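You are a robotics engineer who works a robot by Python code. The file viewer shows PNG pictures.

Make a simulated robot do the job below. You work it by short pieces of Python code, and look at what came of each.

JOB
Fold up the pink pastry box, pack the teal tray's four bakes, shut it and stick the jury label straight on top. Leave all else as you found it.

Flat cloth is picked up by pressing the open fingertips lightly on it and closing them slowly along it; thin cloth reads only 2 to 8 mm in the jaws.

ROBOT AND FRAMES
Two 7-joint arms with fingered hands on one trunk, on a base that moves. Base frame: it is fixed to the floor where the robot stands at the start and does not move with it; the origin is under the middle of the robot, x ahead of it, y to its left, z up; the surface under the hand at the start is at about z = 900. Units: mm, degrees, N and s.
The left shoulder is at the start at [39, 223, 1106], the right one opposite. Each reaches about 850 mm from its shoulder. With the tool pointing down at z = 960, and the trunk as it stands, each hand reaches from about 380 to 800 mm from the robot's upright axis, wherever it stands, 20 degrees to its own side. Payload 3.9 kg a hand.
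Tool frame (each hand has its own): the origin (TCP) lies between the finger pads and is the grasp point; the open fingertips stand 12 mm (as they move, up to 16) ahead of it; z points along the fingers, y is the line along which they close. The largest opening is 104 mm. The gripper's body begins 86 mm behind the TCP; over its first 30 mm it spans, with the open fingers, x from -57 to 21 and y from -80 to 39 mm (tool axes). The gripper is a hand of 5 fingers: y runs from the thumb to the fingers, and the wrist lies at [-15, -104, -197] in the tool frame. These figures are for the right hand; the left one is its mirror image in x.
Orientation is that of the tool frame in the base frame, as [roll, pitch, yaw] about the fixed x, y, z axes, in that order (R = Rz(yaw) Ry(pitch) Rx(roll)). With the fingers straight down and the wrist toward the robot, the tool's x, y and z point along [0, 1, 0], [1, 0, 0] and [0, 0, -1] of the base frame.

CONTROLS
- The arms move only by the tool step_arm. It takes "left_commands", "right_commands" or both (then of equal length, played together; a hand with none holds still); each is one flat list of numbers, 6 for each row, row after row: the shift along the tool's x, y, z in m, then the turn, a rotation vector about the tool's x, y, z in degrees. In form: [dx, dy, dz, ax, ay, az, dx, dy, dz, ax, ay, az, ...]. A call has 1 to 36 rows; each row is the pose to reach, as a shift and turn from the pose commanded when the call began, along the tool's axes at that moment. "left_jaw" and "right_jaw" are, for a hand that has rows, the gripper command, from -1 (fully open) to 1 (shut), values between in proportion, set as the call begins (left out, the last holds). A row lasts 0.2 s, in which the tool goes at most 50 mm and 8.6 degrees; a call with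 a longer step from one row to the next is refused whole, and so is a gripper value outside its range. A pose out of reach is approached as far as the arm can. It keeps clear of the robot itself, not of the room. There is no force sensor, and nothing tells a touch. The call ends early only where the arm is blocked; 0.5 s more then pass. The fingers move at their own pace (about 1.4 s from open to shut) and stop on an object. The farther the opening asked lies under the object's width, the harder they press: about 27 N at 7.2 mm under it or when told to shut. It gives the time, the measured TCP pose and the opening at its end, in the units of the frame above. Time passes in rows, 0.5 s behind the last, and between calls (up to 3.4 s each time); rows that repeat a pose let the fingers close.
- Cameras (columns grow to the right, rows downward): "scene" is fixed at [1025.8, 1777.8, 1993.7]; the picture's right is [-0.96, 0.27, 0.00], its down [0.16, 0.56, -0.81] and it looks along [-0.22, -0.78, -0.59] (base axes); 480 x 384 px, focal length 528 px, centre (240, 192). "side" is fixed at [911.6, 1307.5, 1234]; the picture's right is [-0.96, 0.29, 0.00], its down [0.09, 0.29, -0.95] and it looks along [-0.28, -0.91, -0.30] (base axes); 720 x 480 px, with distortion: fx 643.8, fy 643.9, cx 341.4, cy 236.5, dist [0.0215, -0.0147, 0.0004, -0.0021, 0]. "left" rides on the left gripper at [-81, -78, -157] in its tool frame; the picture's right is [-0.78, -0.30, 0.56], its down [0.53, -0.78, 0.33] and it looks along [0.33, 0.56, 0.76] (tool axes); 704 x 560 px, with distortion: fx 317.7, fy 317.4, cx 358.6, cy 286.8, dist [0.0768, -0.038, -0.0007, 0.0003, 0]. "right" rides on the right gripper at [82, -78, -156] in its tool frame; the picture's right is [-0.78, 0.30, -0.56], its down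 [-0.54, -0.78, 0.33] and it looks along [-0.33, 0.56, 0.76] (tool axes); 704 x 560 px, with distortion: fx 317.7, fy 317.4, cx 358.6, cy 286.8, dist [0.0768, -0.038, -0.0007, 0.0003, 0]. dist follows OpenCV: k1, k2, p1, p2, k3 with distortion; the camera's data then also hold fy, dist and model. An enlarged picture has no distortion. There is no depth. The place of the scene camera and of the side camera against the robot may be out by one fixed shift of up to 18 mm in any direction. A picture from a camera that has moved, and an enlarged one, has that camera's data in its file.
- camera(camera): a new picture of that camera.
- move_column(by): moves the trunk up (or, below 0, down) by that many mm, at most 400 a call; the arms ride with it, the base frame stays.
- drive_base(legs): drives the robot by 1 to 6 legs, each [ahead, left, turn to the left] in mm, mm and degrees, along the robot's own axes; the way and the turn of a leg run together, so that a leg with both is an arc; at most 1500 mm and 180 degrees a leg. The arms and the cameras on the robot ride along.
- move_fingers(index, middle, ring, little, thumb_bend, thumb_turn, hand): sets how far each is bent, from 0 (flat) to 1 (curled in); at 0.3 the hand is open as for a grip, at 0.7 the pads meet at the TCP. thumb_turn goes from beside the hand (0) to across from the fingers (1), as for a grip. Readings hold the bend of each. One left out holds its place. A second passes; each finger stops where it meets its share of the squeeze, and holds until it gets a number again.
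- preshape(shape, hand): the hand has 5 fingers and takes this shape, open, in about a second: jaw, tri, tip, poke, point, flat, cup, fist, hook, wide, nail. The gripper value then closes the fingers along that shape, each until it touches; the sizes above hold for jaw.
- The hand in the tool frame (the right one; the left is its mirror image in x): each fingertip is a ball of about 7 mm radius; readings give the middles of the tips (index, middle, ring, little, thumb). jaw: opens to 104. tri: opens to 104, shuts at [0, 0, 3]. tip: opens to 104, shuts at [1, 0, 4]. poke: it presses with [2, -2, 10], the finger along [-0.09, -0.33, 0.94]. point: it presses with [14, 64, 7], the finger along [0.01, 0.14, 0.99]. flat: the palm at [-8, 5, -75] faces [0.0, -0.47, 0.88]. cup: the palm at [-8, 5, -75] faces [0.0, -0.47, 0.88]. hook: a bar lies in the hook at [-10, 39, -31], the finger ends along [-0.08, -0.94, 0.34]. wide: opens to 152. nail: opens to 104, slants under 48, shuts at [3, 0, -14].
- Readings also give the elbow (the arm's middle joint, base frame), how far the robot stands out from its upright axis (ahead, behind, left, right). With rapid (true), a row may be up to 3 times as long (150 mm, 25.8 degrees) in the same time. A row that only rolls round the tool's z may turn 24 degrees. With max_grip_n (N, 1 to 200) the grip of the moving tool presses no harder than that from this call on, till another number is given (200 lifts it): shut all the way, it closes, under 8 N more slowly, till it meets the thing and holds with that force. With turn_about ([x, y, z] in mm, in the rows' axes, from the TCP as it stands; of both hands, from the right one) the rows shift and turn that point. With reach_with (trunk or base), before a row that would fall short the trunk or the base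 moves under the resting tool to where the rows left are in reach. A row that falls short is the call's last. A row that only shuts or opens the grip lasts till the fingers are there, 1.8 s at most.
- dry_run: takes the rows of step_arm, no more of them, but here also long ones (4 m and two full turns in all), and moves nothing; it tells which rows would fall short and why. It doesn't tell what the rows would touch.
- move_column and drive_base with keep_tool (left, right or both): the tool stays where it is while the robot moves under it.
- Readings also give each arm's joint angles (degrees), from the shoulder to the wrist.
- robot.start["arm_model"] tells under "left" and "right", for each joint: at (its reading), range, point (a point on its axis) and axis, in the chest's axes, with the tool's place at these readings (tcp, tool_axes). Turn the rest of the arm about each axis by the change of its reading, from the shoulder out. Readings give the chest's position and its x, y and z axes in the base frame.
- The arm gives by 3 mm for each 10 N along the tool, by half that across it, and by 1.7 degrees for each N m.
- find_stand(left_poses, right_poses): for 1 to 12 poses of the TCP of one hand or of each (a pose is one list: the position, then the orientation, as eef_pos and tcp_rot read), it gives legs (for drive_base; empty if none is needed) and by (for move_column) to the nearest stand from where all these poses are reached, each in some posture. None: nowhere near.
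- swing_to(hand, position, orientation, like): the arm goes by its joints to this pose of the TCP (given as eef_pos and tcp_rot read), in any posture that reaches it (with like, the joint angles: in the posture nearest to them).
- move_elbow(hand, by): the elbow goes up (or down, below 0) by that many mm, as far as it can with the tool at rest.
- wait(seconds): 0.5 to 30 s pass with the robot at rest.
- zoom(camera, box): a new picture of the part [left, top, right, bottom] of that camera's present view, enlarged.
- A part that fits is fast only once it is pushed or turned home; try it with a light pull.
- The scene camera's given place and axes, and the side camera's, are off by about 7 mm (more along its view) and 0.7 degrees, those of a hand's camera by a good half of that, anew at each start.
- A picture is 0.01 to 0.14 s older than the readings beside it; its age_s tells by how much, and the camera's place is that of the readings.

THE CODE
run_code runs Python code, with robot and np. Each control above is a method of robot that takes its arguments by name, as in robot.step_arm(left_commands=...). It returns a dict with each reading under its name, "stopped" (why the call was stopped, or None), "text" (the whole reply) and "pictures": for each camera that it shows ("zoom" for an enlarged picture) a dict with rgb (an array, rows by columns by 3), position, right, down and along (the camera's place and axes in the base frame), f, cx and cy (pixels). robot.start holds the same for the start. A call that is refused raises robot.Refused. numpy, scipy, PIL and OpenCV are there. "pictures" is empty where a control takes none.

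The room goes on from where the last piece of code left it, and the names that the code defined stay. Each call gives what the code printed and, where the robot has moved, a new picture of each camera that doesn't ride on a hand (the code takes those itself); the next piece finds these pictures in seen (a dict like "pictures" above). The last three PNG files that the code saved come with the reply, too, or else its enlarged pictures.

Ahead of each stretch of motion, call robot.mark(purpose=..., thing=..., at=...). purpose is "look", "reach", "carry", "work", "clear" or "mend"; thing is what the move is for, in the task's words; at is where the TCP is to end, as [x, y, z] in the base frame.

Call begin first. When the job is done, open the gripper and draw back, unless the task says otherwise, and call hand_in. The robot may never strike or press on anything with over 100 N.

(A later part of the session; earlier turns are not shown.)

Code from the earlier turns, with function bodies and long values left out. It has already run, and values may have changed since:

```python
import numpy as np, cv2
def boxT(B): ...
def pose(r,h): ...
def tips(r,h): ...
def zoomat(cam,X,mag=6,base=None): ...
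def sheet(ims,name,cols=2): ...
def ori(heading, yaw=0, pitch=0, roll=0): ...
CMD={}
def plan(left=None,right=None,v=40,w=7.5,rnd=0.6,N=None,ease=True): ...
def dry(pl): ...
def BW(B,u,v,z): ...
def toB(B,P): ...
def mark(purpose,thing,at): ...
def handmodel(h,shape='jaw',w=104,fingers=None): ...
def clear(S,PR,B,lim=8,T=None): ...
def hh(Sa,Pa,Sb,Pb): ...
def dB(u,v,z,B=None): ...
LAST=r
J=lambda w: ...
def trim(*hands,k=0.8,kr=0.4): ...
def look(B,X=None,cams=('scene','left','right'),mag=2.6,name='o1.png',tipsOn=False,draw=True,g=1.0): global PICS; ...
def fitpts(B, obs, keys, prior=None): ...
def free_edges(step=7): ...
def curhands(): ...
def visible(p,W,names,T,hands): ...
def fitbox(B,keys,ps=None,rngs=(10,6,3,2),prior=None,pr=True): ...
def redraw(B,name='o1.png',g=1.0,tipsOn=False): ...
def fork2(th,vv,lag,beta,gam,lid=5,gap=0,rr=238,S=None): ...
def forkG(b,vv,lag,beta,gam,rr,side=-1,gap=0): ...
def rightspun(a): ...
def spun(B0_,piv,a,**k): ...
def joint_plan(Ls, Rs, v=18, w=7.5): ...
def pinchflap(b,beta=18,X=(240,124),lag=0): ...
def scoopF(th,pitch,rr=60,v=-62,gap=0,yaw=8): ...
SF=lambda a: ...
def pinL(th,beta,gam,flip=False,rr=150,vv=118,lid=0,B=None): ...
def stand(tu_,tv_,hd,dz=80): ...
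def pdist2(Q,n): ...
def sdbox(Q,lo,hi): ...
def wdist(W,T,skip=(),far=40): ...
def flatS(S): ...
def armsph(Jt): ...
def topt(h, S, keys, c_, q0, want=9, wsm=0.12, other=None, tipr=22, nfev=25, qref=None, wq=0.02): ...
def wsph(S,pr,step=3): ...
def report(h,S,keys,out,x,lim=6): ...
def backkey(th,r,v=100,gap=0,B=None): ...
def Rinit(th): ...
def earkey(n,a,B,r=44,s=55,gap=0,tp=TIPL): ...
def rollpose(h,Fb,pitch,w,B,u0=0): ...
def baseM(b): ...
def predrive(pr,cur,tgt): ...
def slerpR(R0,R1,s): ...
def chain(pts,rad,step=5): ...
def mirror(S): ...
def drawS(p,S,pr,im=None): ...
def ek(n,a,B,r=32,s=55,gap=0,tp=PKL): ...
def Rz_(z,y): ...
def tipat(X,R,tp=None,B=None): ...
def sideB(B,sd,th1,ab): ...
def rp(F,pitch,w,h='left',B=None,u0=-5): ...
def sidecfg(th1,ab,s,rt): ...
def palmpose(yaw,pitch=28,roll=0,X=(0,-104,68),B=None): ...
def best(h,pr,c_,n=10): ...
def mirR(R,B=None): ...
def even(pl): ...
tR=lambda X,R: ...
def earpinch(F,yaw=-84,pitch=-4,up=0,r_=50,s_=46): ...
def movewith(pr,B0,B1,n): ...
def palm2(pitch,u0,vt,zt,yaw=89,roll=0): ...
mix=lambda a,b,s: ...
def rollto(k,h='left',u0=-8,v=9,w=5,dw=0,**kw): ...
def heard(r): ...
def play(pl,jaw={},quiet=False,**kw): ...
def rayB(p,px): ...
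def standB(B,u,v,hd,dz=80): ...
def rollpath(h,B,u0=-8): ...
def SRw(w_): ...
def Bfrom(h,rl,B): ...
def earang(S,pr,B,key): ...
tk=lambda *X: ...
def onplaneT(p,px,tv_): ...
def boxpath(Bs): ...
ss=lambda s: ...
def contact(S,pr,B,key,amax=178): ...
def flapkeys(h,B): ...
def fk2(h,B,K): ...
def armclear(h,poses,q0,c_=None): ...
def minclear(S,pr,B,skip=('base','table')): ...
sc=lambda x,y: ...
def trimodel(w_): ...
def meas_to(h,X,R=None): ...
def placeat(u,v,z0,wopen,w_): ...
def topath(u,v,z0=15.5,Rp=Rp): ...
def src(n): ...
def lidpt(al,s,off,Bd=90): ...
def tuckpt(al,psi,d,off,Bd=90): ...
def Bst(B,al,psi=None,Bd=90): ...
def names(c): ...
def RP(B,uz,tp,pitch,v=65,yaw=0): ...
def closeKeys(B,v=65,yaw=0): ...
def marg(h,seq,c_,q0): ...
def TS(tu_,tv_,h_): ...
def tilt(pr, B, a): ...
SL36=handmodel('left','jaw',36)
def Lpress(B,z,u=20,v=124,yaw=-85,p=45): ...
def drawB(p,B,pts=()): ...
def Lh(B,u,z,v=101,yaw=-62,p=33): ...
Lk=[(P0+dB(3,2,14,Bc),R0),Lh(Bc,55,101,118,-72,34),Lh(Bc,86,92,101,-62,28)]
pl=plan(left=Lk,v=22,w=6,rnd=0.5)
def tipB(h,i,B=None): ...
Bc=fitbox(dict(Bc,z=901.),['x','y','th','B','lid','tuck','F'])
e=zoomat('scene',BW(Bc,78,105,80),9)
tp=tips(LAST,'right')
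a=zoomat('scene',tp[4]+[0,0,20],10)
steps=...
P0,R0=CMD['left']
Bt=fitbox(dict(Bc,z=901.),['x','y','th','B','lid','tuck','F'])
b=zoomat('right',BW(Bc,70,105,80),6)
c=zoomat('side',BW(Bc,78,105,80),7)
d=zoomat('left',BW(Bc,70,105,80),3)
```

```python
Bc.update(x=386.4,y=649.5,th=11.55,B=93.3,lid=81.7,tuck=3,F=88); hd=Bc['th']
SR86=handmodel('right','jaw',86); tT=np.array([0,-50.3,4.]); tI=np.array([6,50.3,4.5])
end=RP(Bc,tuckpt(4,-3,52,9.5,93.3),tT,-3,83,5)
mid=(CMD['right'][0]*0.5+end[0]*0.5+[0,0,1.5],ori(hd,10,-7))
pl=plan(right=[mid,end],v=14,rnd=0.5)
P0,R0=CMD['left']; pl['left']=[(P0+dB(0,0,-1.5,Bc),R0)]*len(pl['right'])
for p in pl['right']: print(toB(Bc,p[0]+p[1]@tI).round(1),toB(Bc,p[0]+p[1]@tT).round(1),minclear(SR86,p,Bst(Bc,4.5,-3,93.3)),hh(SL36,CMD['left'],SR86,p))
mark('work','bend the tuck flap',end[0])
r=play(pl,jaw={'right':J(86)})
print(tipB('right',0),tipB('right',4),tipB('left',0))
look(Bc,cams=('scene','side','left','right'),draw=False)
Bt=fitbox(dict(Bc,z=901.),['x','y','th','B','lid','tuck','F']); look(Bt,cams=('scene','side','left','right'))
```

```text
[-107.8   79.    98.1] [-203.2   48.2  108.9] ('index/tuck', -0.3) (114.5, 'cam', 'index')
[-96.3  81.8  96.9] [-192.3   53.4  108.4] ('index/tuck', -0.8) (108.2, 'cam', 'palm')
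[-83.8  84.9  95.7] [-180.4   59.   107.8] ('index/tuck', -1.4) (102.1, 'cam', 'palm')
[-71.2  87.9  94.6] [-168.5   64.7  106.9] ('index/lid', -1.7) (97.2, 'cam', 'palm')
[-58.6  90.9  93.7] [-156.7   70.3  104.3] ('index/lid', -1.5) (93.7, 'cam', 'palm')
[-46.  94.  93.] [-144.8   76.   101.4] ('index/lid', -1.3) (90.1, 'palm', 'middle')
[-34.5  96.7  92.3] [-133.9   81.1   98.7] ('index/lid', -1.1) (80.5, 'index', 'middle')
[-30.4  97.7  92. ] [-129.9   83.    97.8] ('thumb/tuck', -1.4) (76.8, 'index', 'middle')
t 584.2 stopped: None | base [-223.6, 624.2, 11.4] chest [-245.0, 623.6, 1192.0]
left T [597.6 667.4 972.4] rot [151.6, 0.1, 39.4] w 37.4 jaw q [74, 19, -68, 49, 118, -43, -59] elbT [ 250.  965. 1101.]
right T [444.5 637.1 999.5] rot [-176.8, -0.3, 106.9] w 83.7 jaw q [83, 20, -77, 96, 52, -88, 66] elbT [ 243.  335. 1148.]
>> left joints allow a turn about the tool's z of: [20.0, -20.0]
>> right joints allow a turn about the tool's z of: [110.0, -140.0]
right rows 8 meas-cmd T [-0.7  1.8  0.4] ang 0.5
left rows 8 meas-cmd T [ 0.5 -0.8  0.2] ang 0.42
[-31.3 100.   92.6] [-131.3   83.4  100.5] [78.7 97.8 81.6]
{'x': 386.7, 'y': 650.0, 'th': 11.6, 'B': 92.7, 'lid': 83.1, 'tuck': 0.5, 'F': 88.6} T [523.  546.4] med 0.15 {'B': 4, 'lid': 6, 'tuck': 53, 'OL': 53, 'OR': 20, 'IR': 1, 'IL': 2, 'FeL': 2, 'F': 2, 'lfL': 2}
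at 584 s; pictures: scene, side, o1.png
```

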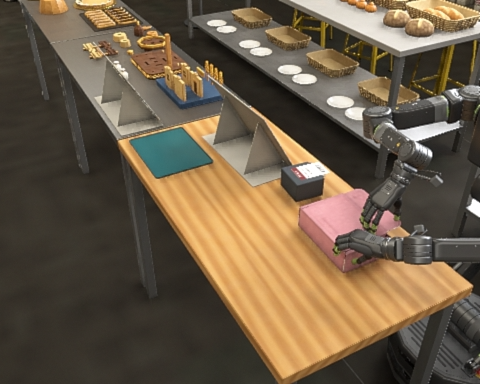

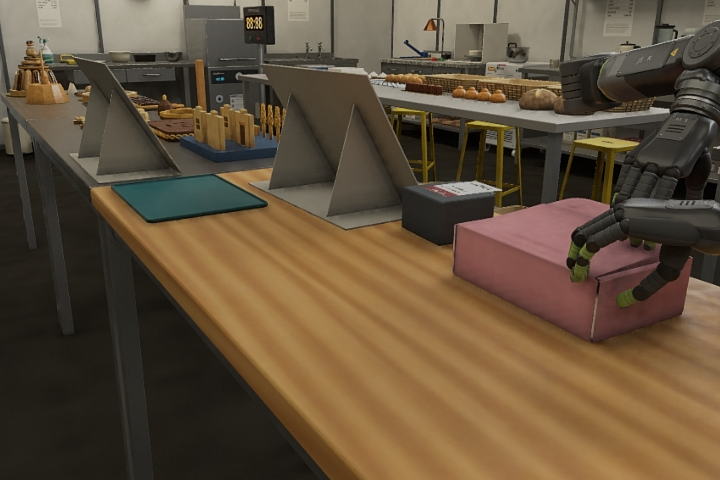

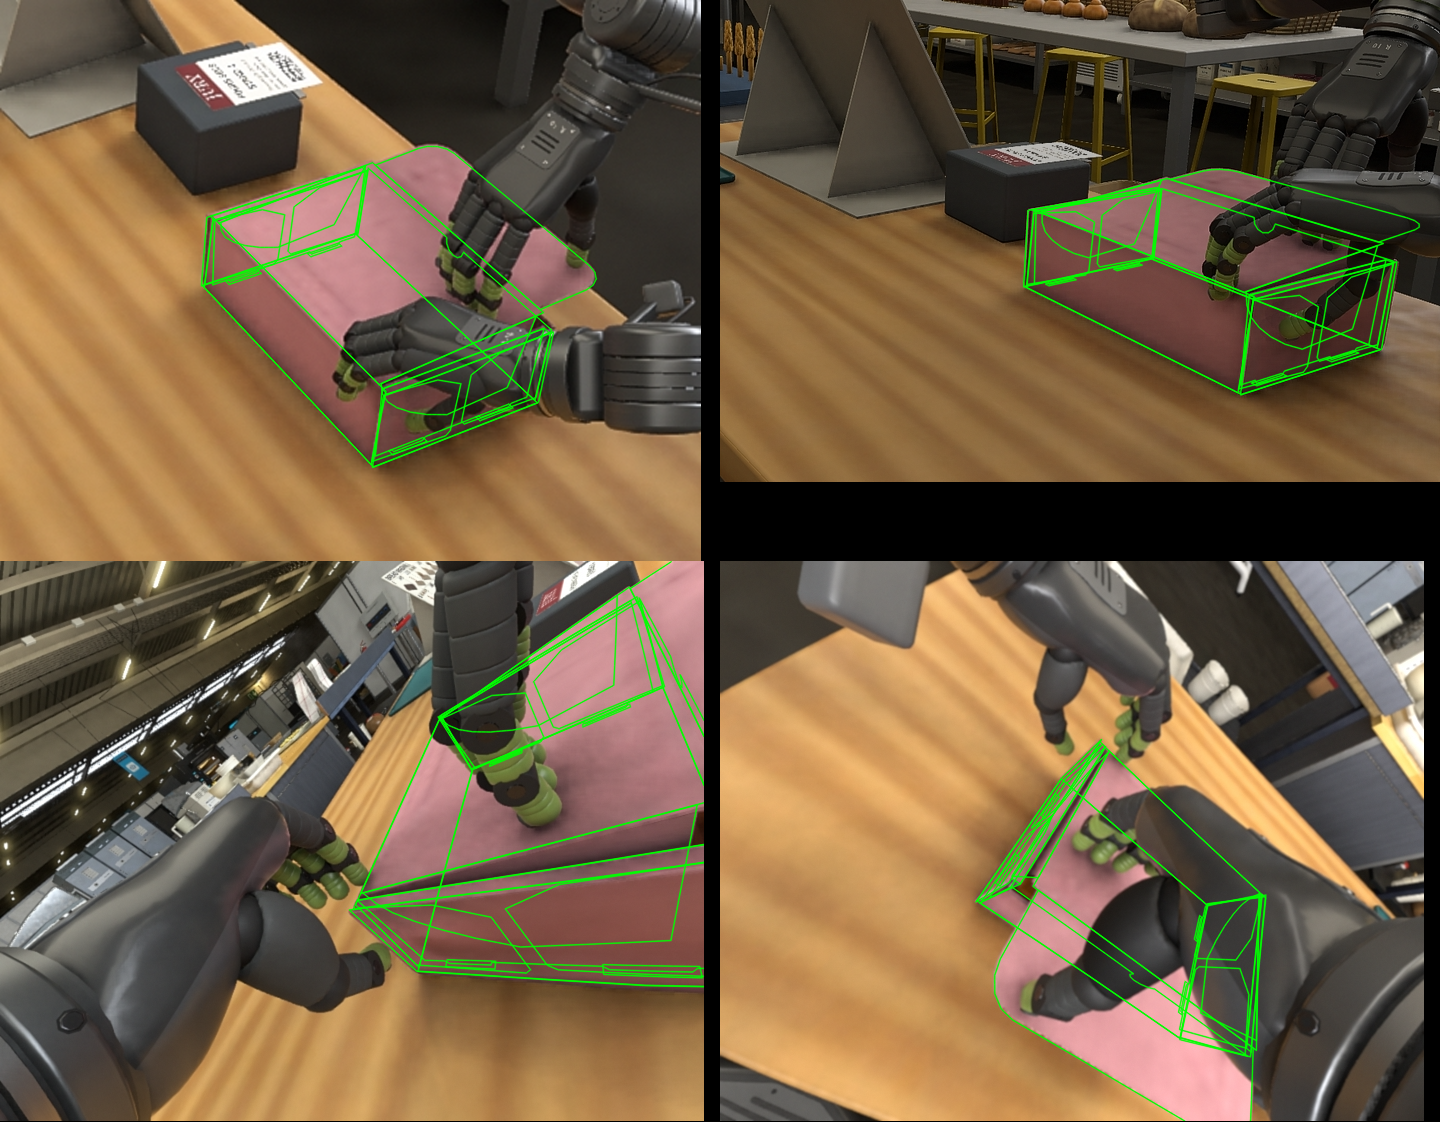

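```python
Bc.update(x=386.6,y=649.8,th=11.6,B=92.7); hd=Bc['th']; tT=np.array([0,-50.,3.5]); print(LAST['right_fingertips'])
st1=[(2.5,1,52,1),(1,8,51.5,7),(.5,15,51,12),(.5,23,50.5,17),(.7,31,50,21),(1,39,49.5,25),(1.7,46,49,27),(2.5,53,48.5,29),(3.7,59,48,31),(5,64,47.5,31.5)]
pl={'right':[RP(Bc,tuckpt(al,psi,d,9,92.7),tT,p,83,5) for al,psi,d,p in st1]}
print([minclear(SR86,p,Bst(Bc,s[0],s[1],92.7),skip=('tuck',)) for p,s in zip(pl['right'],st1)])
assert 'every row' in dry(pl)['text']
mark('work','bend the tuck flap',pl['right'][-1][0])
r=play(pl)
print(tipB('right',0),tipB('right',4),tuckpt(5,64,47.5,9,92.7),tipB('left',0),LAST['right_fingertips'][4])
look(Bc,cams=('scene','side','left','right'),draw=False)
Bt=fitbox(dict(Bst(Bc,5,62,92.7),z=901.),['x','y','th','B','lid','tuck','F']); look(Bt,cams=('scene','side','left','right'))
```

```text
[[6.1, 50.2, 4.1], [-10.8, 50.0, 4.0], [-28.0, 51.3, 1.1], [-43.2, 50.2, -15.9], [-1.0, -51.2, 1.9]]
[('index/lid', 1.0), ('index/lid', 3.9), ('index/lid', 5.9), ('index/lid', 7.5), ('index/lid', 7.7), ('index/lid', 8.4), ('index/lid', 7.3), ('index/lid', 6.9), ('index/lid', 8.0), ('index/lid', 8.0)]
DRY every row is in reach
right fingertips at the last pose, as now bent (base frame): [[342.0, 740.0, 1002.0], [347.0, 724.0, 1002.0], [352.0, 708.0, 1005.0], [348.0, 691.0, 1020.0], [261.0, 708.0, 950.0]]
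t 586.6 stopped: None | base [-223.7, 624.2, 11.4] chest [-246.6, 622.5, 1189.5]
left T [597.9 667.5 972.2] rot [151.7, -0.1, 39.6] w 38.0 jaw q [74, 19, -68, 49, 118, -43, -59] elbT [ 251.  965. 1098.]
right T [451.1 636.2 979.8] rot [149.3, -0.1, 107.6] w 85.5 jaw q [76, 26, -90, 113, 6, -82, 87] elbT [ 219.  305. 1107.]
>> right joints allow a turn about the tool's z of: [50.0, -80.0]
right rows 10 meas-cmd T [-8.2  1.9  1.1] ang 1.29
[-29.6  99.  101.9] [-121.2   84.    50.1] [-106.4   49.5] [ 78.  100.5  81.3] [0.6, -55.9, 1.3]
{'x': 387.9, 'y': 651.4, 'th': 11.5, 'B': 91.4, 'lid': 82.6, 'tuck': 59.2, 'F': 91.1} T [524.5 547.4] med 0.07 {'B': 3, 'lid': 1, 'tuck': 11, 'OL': 42, 'lfL': 3, 'OR': 20, 'FeL': 4, 'F': 2, 'IL': 1}
at 587 s; pictures: scene, side, o1.png
```

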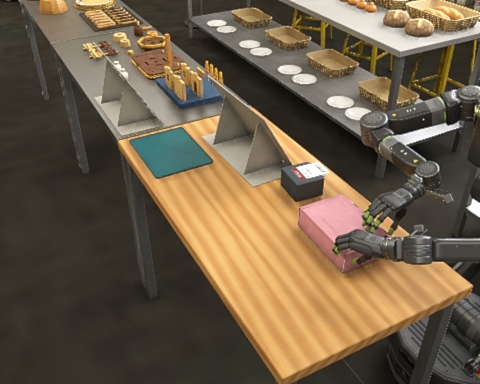

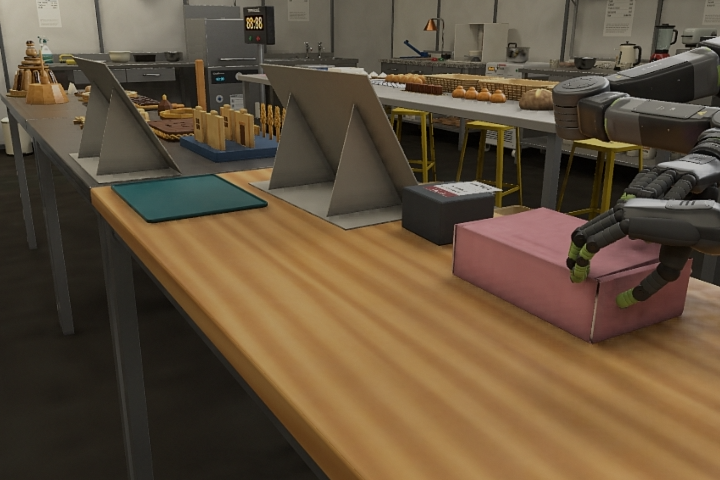

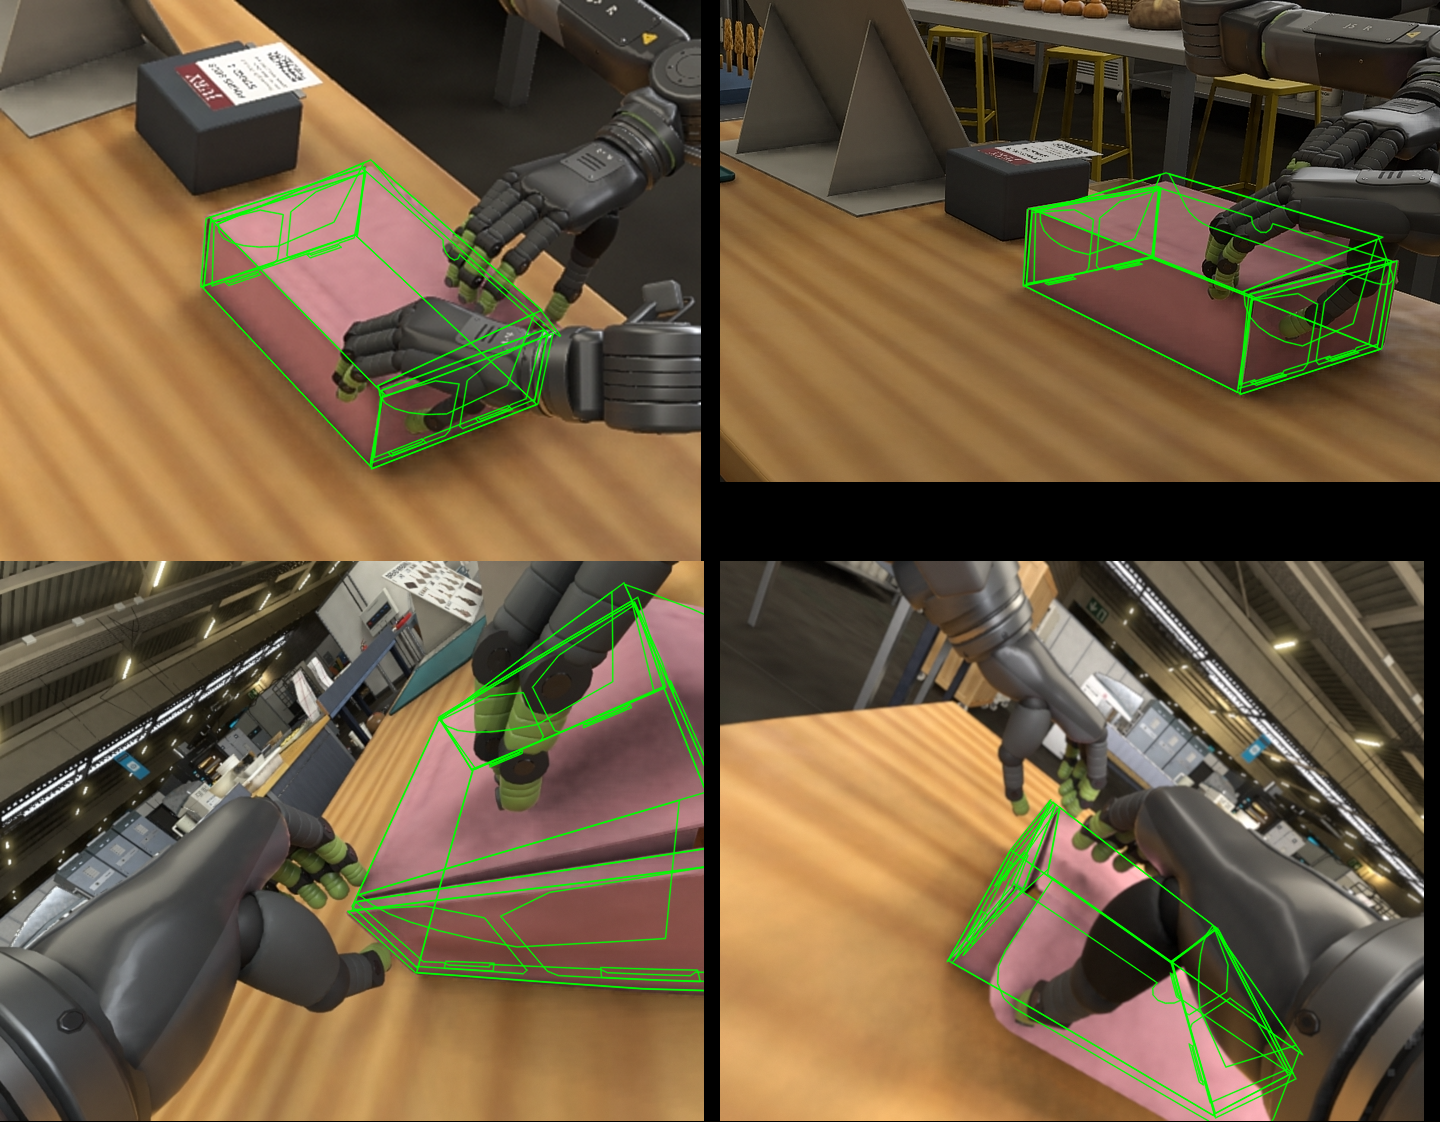

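```python
Bt=fitbox(dict(Bst(Bc,2,42,92),z=901.,F=91),['x','y','th','B','lid','tuck','F']); look(Bt,cams=('scene','side','left','right'))
a=zoomat('right',BW(Bc,-90,105,65),3.5); b=zoomat('right',BW(Bc,-90,-105,65),4); c=zoomat('side',BW(Bc,-70,-105,75),8)
sheet([drawB(a,Bt,tips(LAST,'right')),a['rgb'],drawB(b,Bt),c['rgb']],'o2.png')
print(LAST['right_bend'],LAST['left_bend'])
```

```text
{'x': 387.9, 'y': 651.5, 'th': 11.5, 'B': 92.5, 'lid': 85.2, 'tuck': 48.2, 'F': 91.2} T [524.5 547.5] med 0.06 {'B': 3, 'lid': 6, 'OL': 39, 'OR': 20, 'IR': 1, 'IL': 3, 'tuck': 21, 'FeL': 5, 'lfL': 2, 'F': 2}
[0.37, 0.37, 0.37, 0.37, 0.37, 0.98] [0.56, 0.57, 0.56, 0.57, 0.55, 1.0]
at 587 s; pictures: o1.png, o2.png
```

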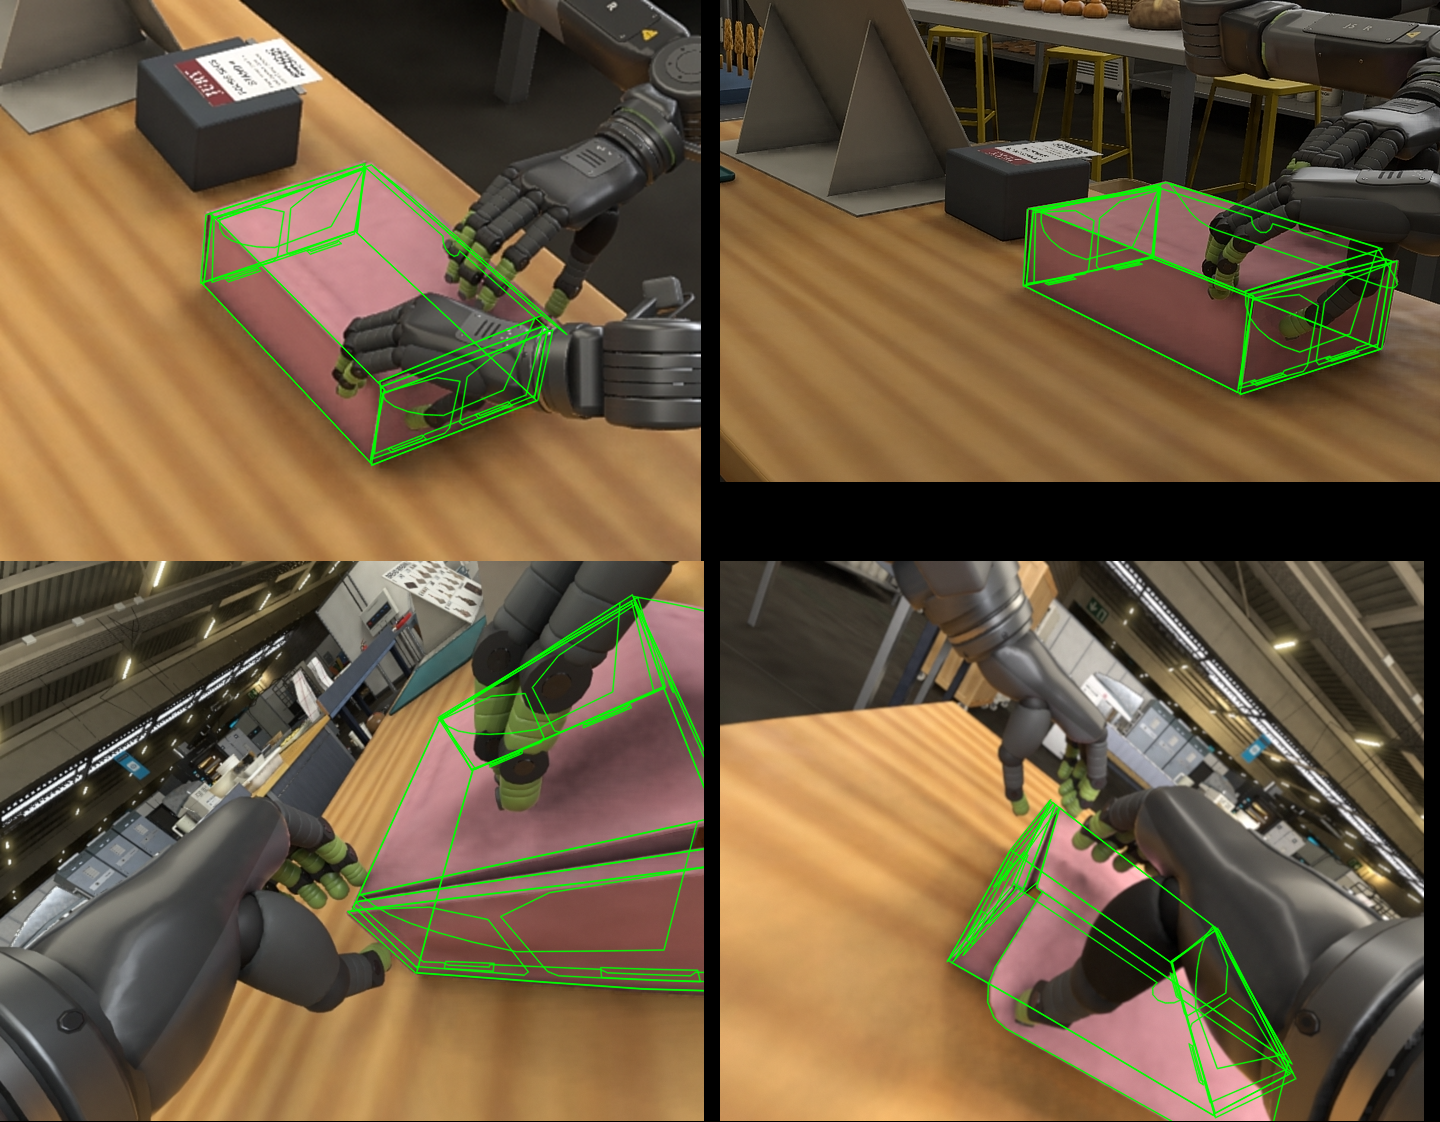

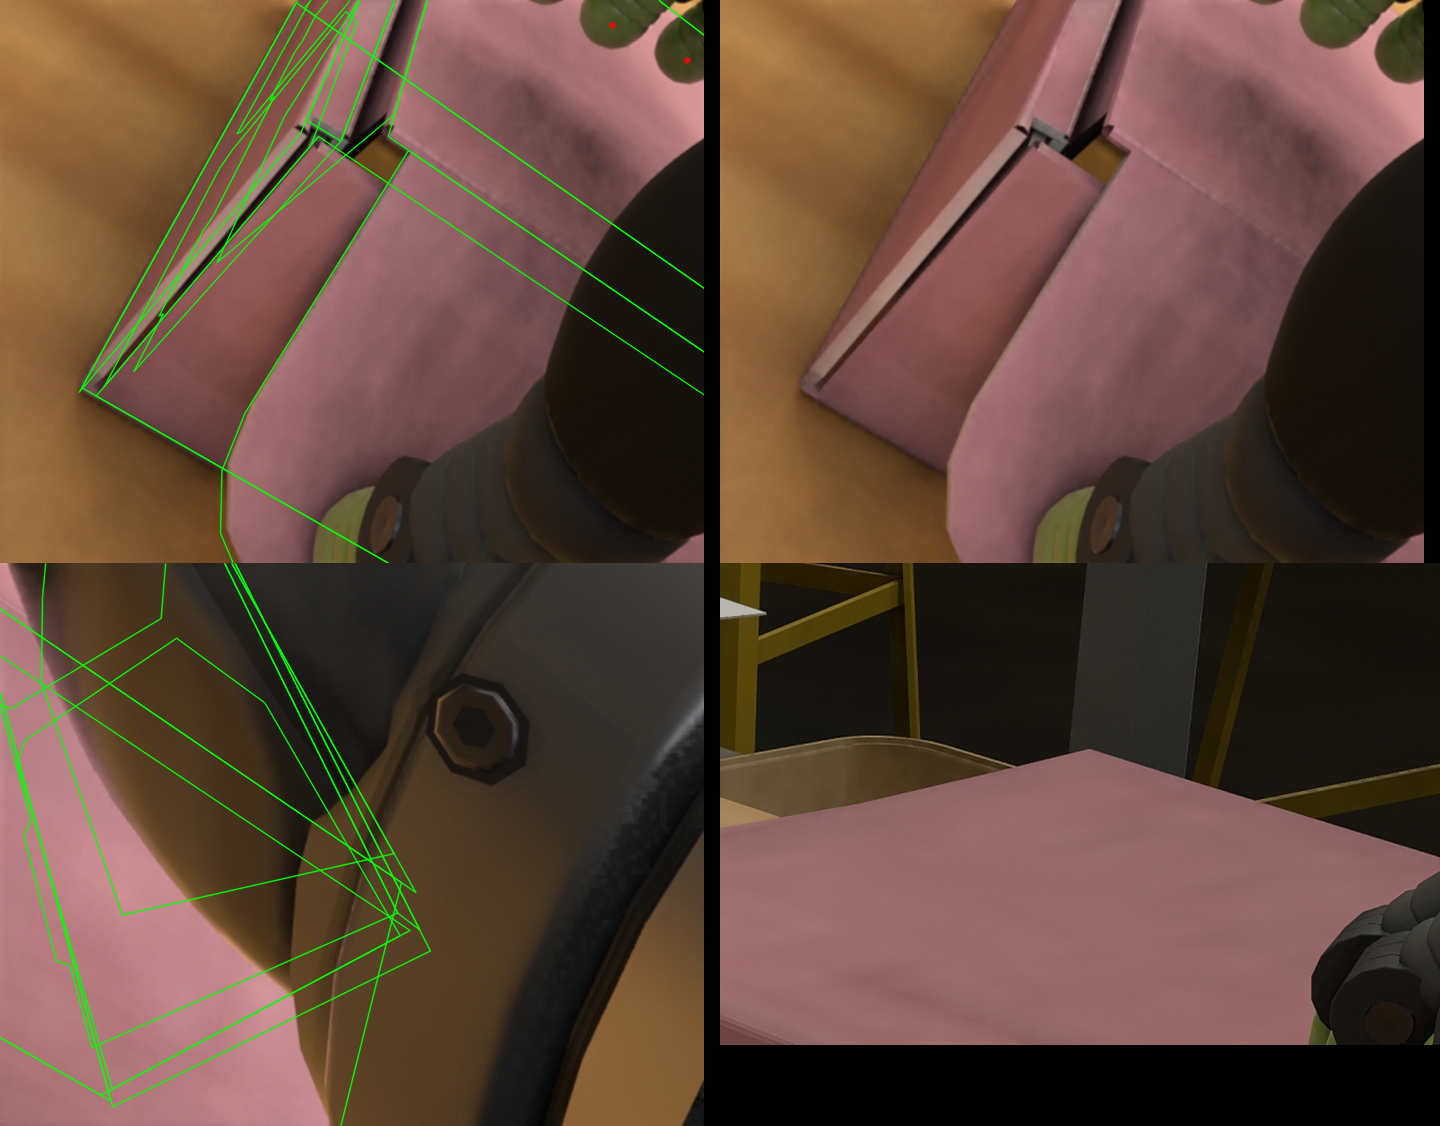

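```python
Bc.update(x=387.6,y=651.0,th=11.55,B=92.3,F=91); hd=Bc['th']
st2=[(4.5,52,52,31,(13,0)),(6.5,57,51.5,30.5,(12.5,0)),(9,62,51,30,(12,0)),(12,66,50.5,28.5,(11.5,-.5)),(15,69,50,27,(11,-1))]
pl={'right':[RP(Bc,tuckpt(al,psi,d,9,92.3)+np.array(o),tT,p,83,5) for al,psi,d,p,o in st2]}
print(toB(Bc,CMD['right'][0]+CMD['right'][1]@tT).round(1),[toB(Bc,p[0]+p[1]@tT).round(1).tolist() for p in pl['right']])
mark('work','tuck the flap into the box',pl['right'][-1][0])
r=play(pl)
print(tipB('right',0),tipB('right',4),tuckpt(15,69,50,9,92.3),tipB('left',0),LAST['right_fingertips'][4])
look(Bc,cams=('scene','side','left','right'),draw=False)
Bt=fitbox(dict(Bst(Bc,14,68,92),z=901.,F=90),['x','y','th','B','lid','tuck','F']); look(Bt,cams=('scene','side','left','right'))
```

```text
[-107.7   81.9   49.5] [[-103.2, 83.0, 51.5], [-99.7, 83.0, 54.0], [-95.6, 83.0, 58.2], [-91.5, 83.0, 63.9], [-87.6, 83.0, 70.3]]
t 588.0 stopped: None | base [-223.6, 624.2, 11.4] chest [-246.5, 622.8, 1189.5]
left T [598.8 669.9 973.3] rot [151.9, -0.2, 39.7] w 36.5 jaw q [74, 19, -68, 49, 117, -43, -58] elbT [ 253.  965. 1101.]
right T [474.6 638.8 997.7] rot [153.9, -0.6, 107.7] w 84.9 jaw q [79, 24, -87, 108, 16, -79, 83] elbT [ 228.  312. 1123.]
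>> right joints allow a turn about the tool's z of: [100.0, -60.0]
right rows 5 meas-cmd T [-6.9  3.8  1.6] ang 1.58
[ -5.9 101.3 116.2] [-95.7  85.4  72.5] [-98.6  71.3] [ 77.5 100.5  81.6] [-0.6, -50.7, 3.2]
{'x': 388.1, 'y': 651.0, 'th': 11.5, 'B': 91.1, 'lid': 68.2, 'tuck': 77.2, 'F': 91.3} T [524.6 547. ] med 0.15 {'B': 4, 'OL': 55, 'lfL': 3, 'OR': 20, 'FeL': 4, 'F': 2, 'tuck': 2, 'IL': 1}
at 588 s; pictures: scene, side, o1.png
```

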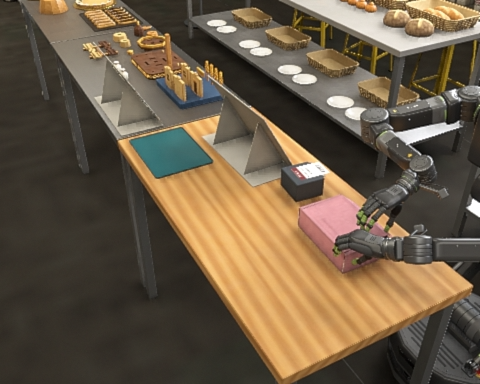

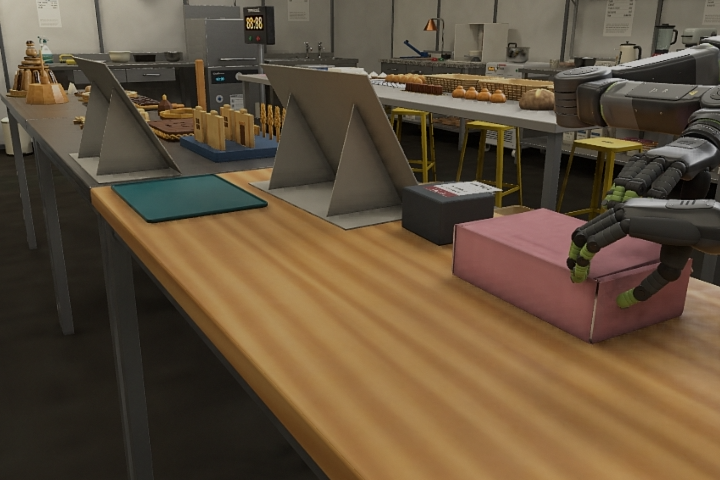

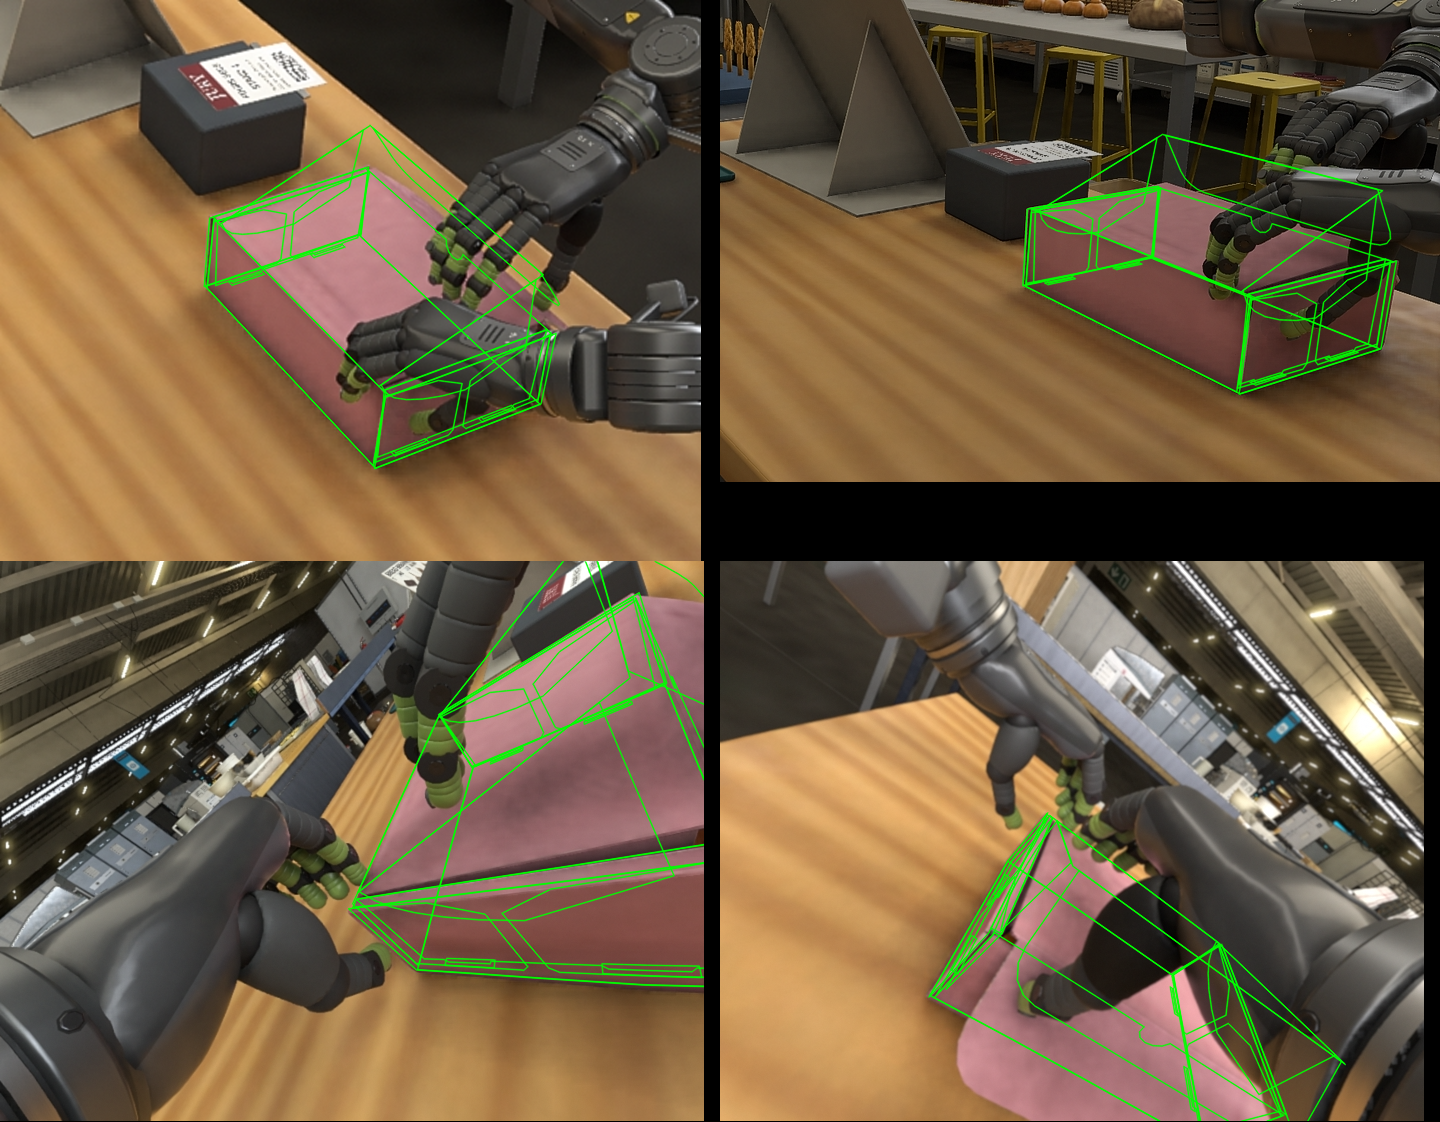

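```python
Bt=fitbox(dict(Bst(Bc,1.5,40,92),z=901.,F=91),['x','y','th','B','lid','tuck','F']); look(Bt,cams=('scene','side','left','right'))
a=zoomat('right',BW(Bc,-90,100,65),3); c=zoomat('left',BW(Bc,-50,115,76),3); d=zoomat('scene',BW(Bc,-90,85,70),10)
sheet([drawB(a,Bt,tips(LAST,'right')),a['rgb'],c['rgb'],d['rgb']],'o2.png')
print(LAST['right_bend'],LAST['left_bend'],LAST['right_fingertips'],LAST['left_fingertips'])
T=boxT(Bt)['tuck']; P,R=pose(LAST,'right'); print((P+R@np.array(LAST['right_fingertips'][4])-T[1])@T[0]-[307.4,0,0])
```

```text
{'x': 388.3, 'y': 651.4, 'th': 11.4, 'B': 92.0, 'lid': 86.9, 'tuck': 40.8, 'F': 90.6} T [524.9 547.4] med 0.09 {'B': 4, 'lid': 6, 'tuck': 26, 'OL': 53, 'OR': 20, 'FeL': 4, 'F': 3, 'lfL': 1}
[0.37, 0.37, 0.37, 0.37, 0.37, 0.98] [0.55, 0.57, 0.56, 0.57, 0.55, 1.0] [[6.1, 50.2, 4.1], [-10.8, 50.0, 4.0], [-28.0, 51.3, 1.1], [-43.2, 50.2, -15.9], [-0.6, -50.7, 3.2]] [[-6.1, 25.1, 4.0], [10.3, 24.7, 3.6], [27.4, 26.0, 0.8], [42.0, 27.0, -12.9], [0.2, -25.9, 2.9]]
[18.9 84.8 -7.4]
at 588 s; pictures: o1.png, o2.png
```

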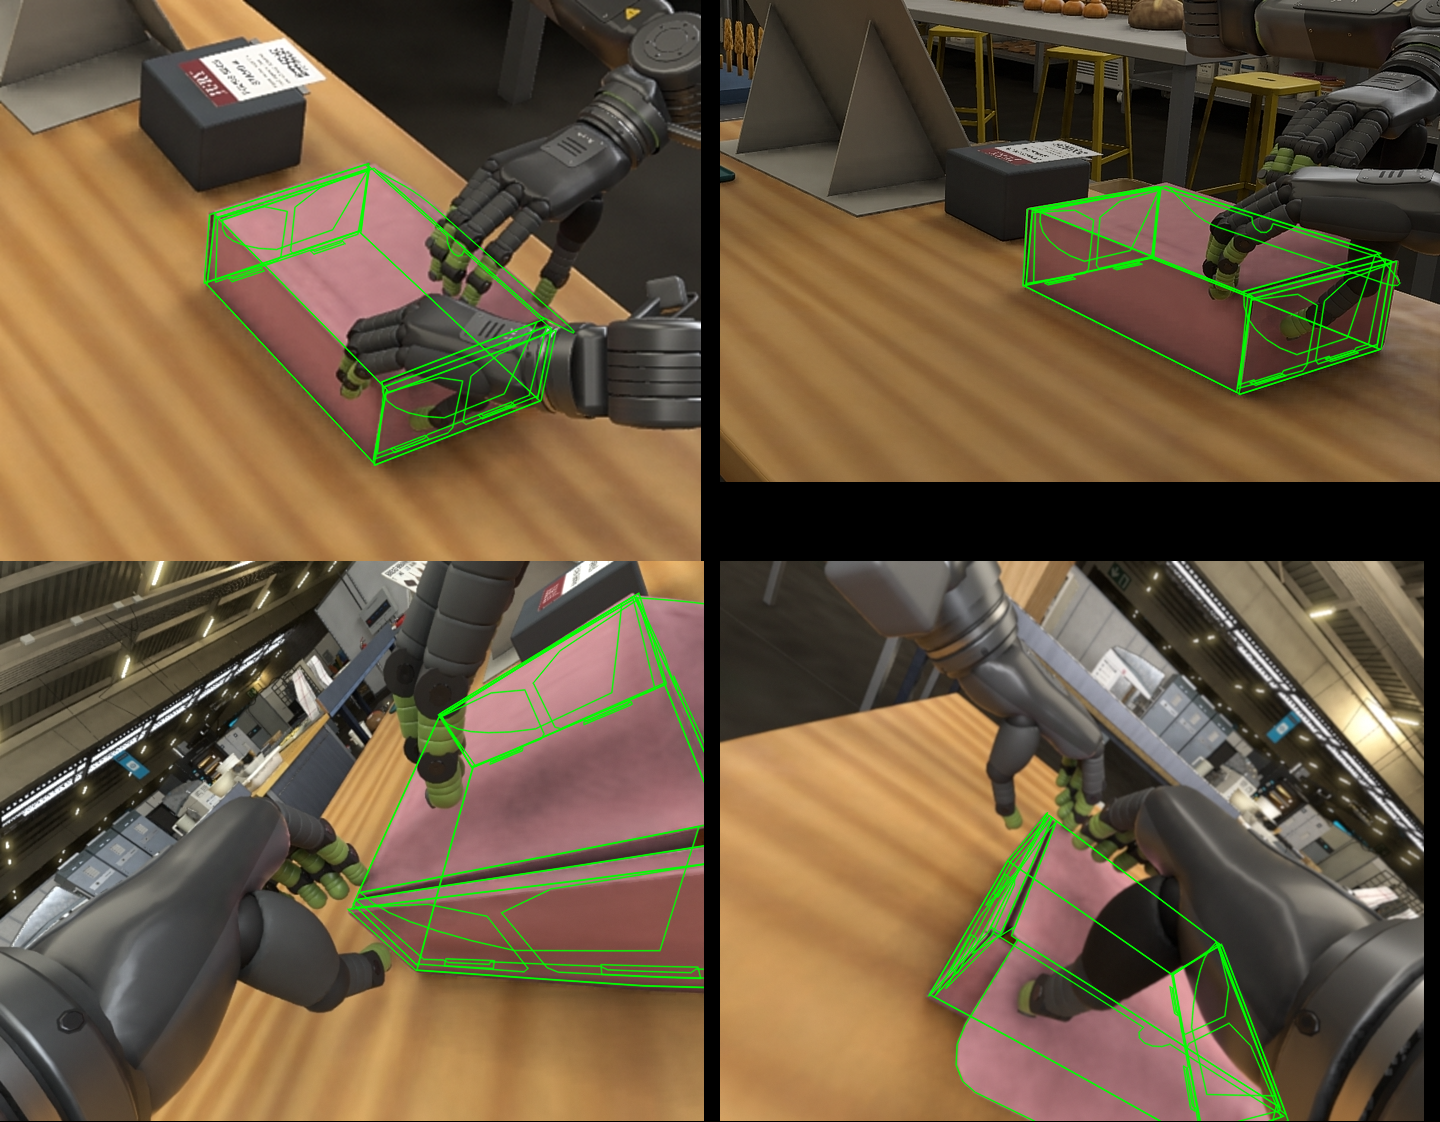

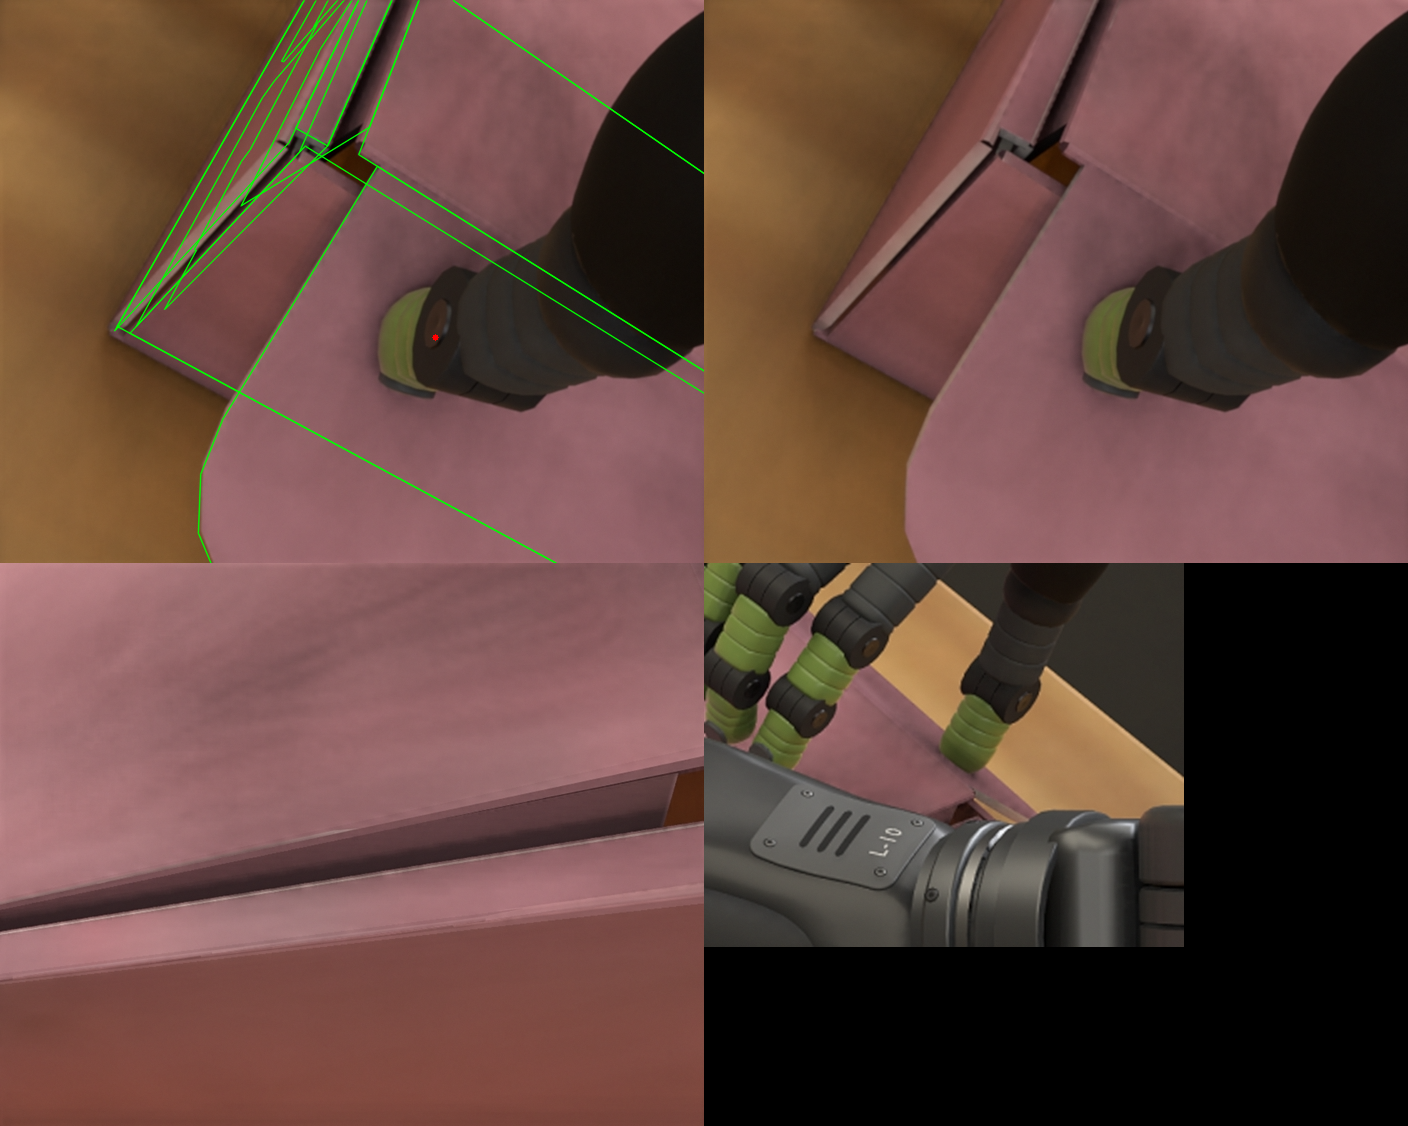

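```python
Bc.update(x=388.1,y=651.3,th=11.45,B=92,F=90.6,lid=86.9,tuck=40.8); hd=Bc['th']
pl=plan(right=[RP(Bc,(-105,75),tT,24,83,5),RP(Bc,(-125,78),tT,19,83,5),RP(Bc,(-153,78),tT,14,83,5)],v=14,rnd=0.5)
print([(toB(Bc,p[0]+p[1]@tT).round().tolist(),toB(Bc,p[0]+p[1]@tI).round().tolist()) for p in pl['right']])
mark('mend','tuck flap',pl['right'][-1][0])
r=play(pl)
print(tipB('right',0),tipB('right',4),tipB('left',0))
look(Bc,cams=('scene','side','left','right'),draw=False)
Bt=fitbox(dict(Bst(Bc,7.5,20,92),z=901.,F=89),['x','y','th','B','lid','tuck','F']); look(Bt,cams=('scene','side','left','right'))
```

```text
[([-93.0, 83.0, 72.0], [-4.0, 97.0, 115.0]), ([-106.0, 83.0, 75.0], [-15.0, 97.0, 114.0]), ([-121.0, 83.0, 77.0], [-27.0, 97.0, 111.0]), ([-135.0, 83.0, 78.0], [-40.0, 97.0, 107.0]), ([-148.0, 83.0, 78.0], [-52.0, 97.0, 103.0]), ([-153.0, 83.0, 78.0], [-56.0, 97.0, 101.0])]
t 589.7 stopped: None | base [-223.6, 624.2, 11.4] chest [-245.5, 623.8, 1189.2]
left T [598.3 668.  973.2] rot [151.8, 0.0, 39.5] w 36.4 jaw q [75, 20, -70, 49, 120, -42, -59] elbT [ 252.  968. 1103.]
right T [418.2 637.5 996.6] rot [166.0, 0.1, 107.2] w 85.3 jaw q [81, 24, -84, 114, 32, -88, 81] elbT [ 231.  309. 1136.]
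>> right joints allow a turn about the tool's z of: [100.0, -230.0]
right rows 6 meas-cmd T [-3.3  0.2  3.1] ang 0.76
[-60.   98.3 104.8] [-158.2   82.5   81.9] [ 76.1 100.4  80.9]
{'x': 386.2, 'y': 650.6, 'th': 11.9, 'B': 93.1, 'lid': 77.9, 'tuck': 23.0, 'F': 91.1} T [522.7 547. ] med 0.11 {'B': 3, 'lid': 4, 'tuck': 40, 'OL': 53, 'lfL': 8, 'OR': 20, 'IR': 1, 'IL': 1, 'F': 2}
at 590 s; pictures: scene, side, o1.png
```

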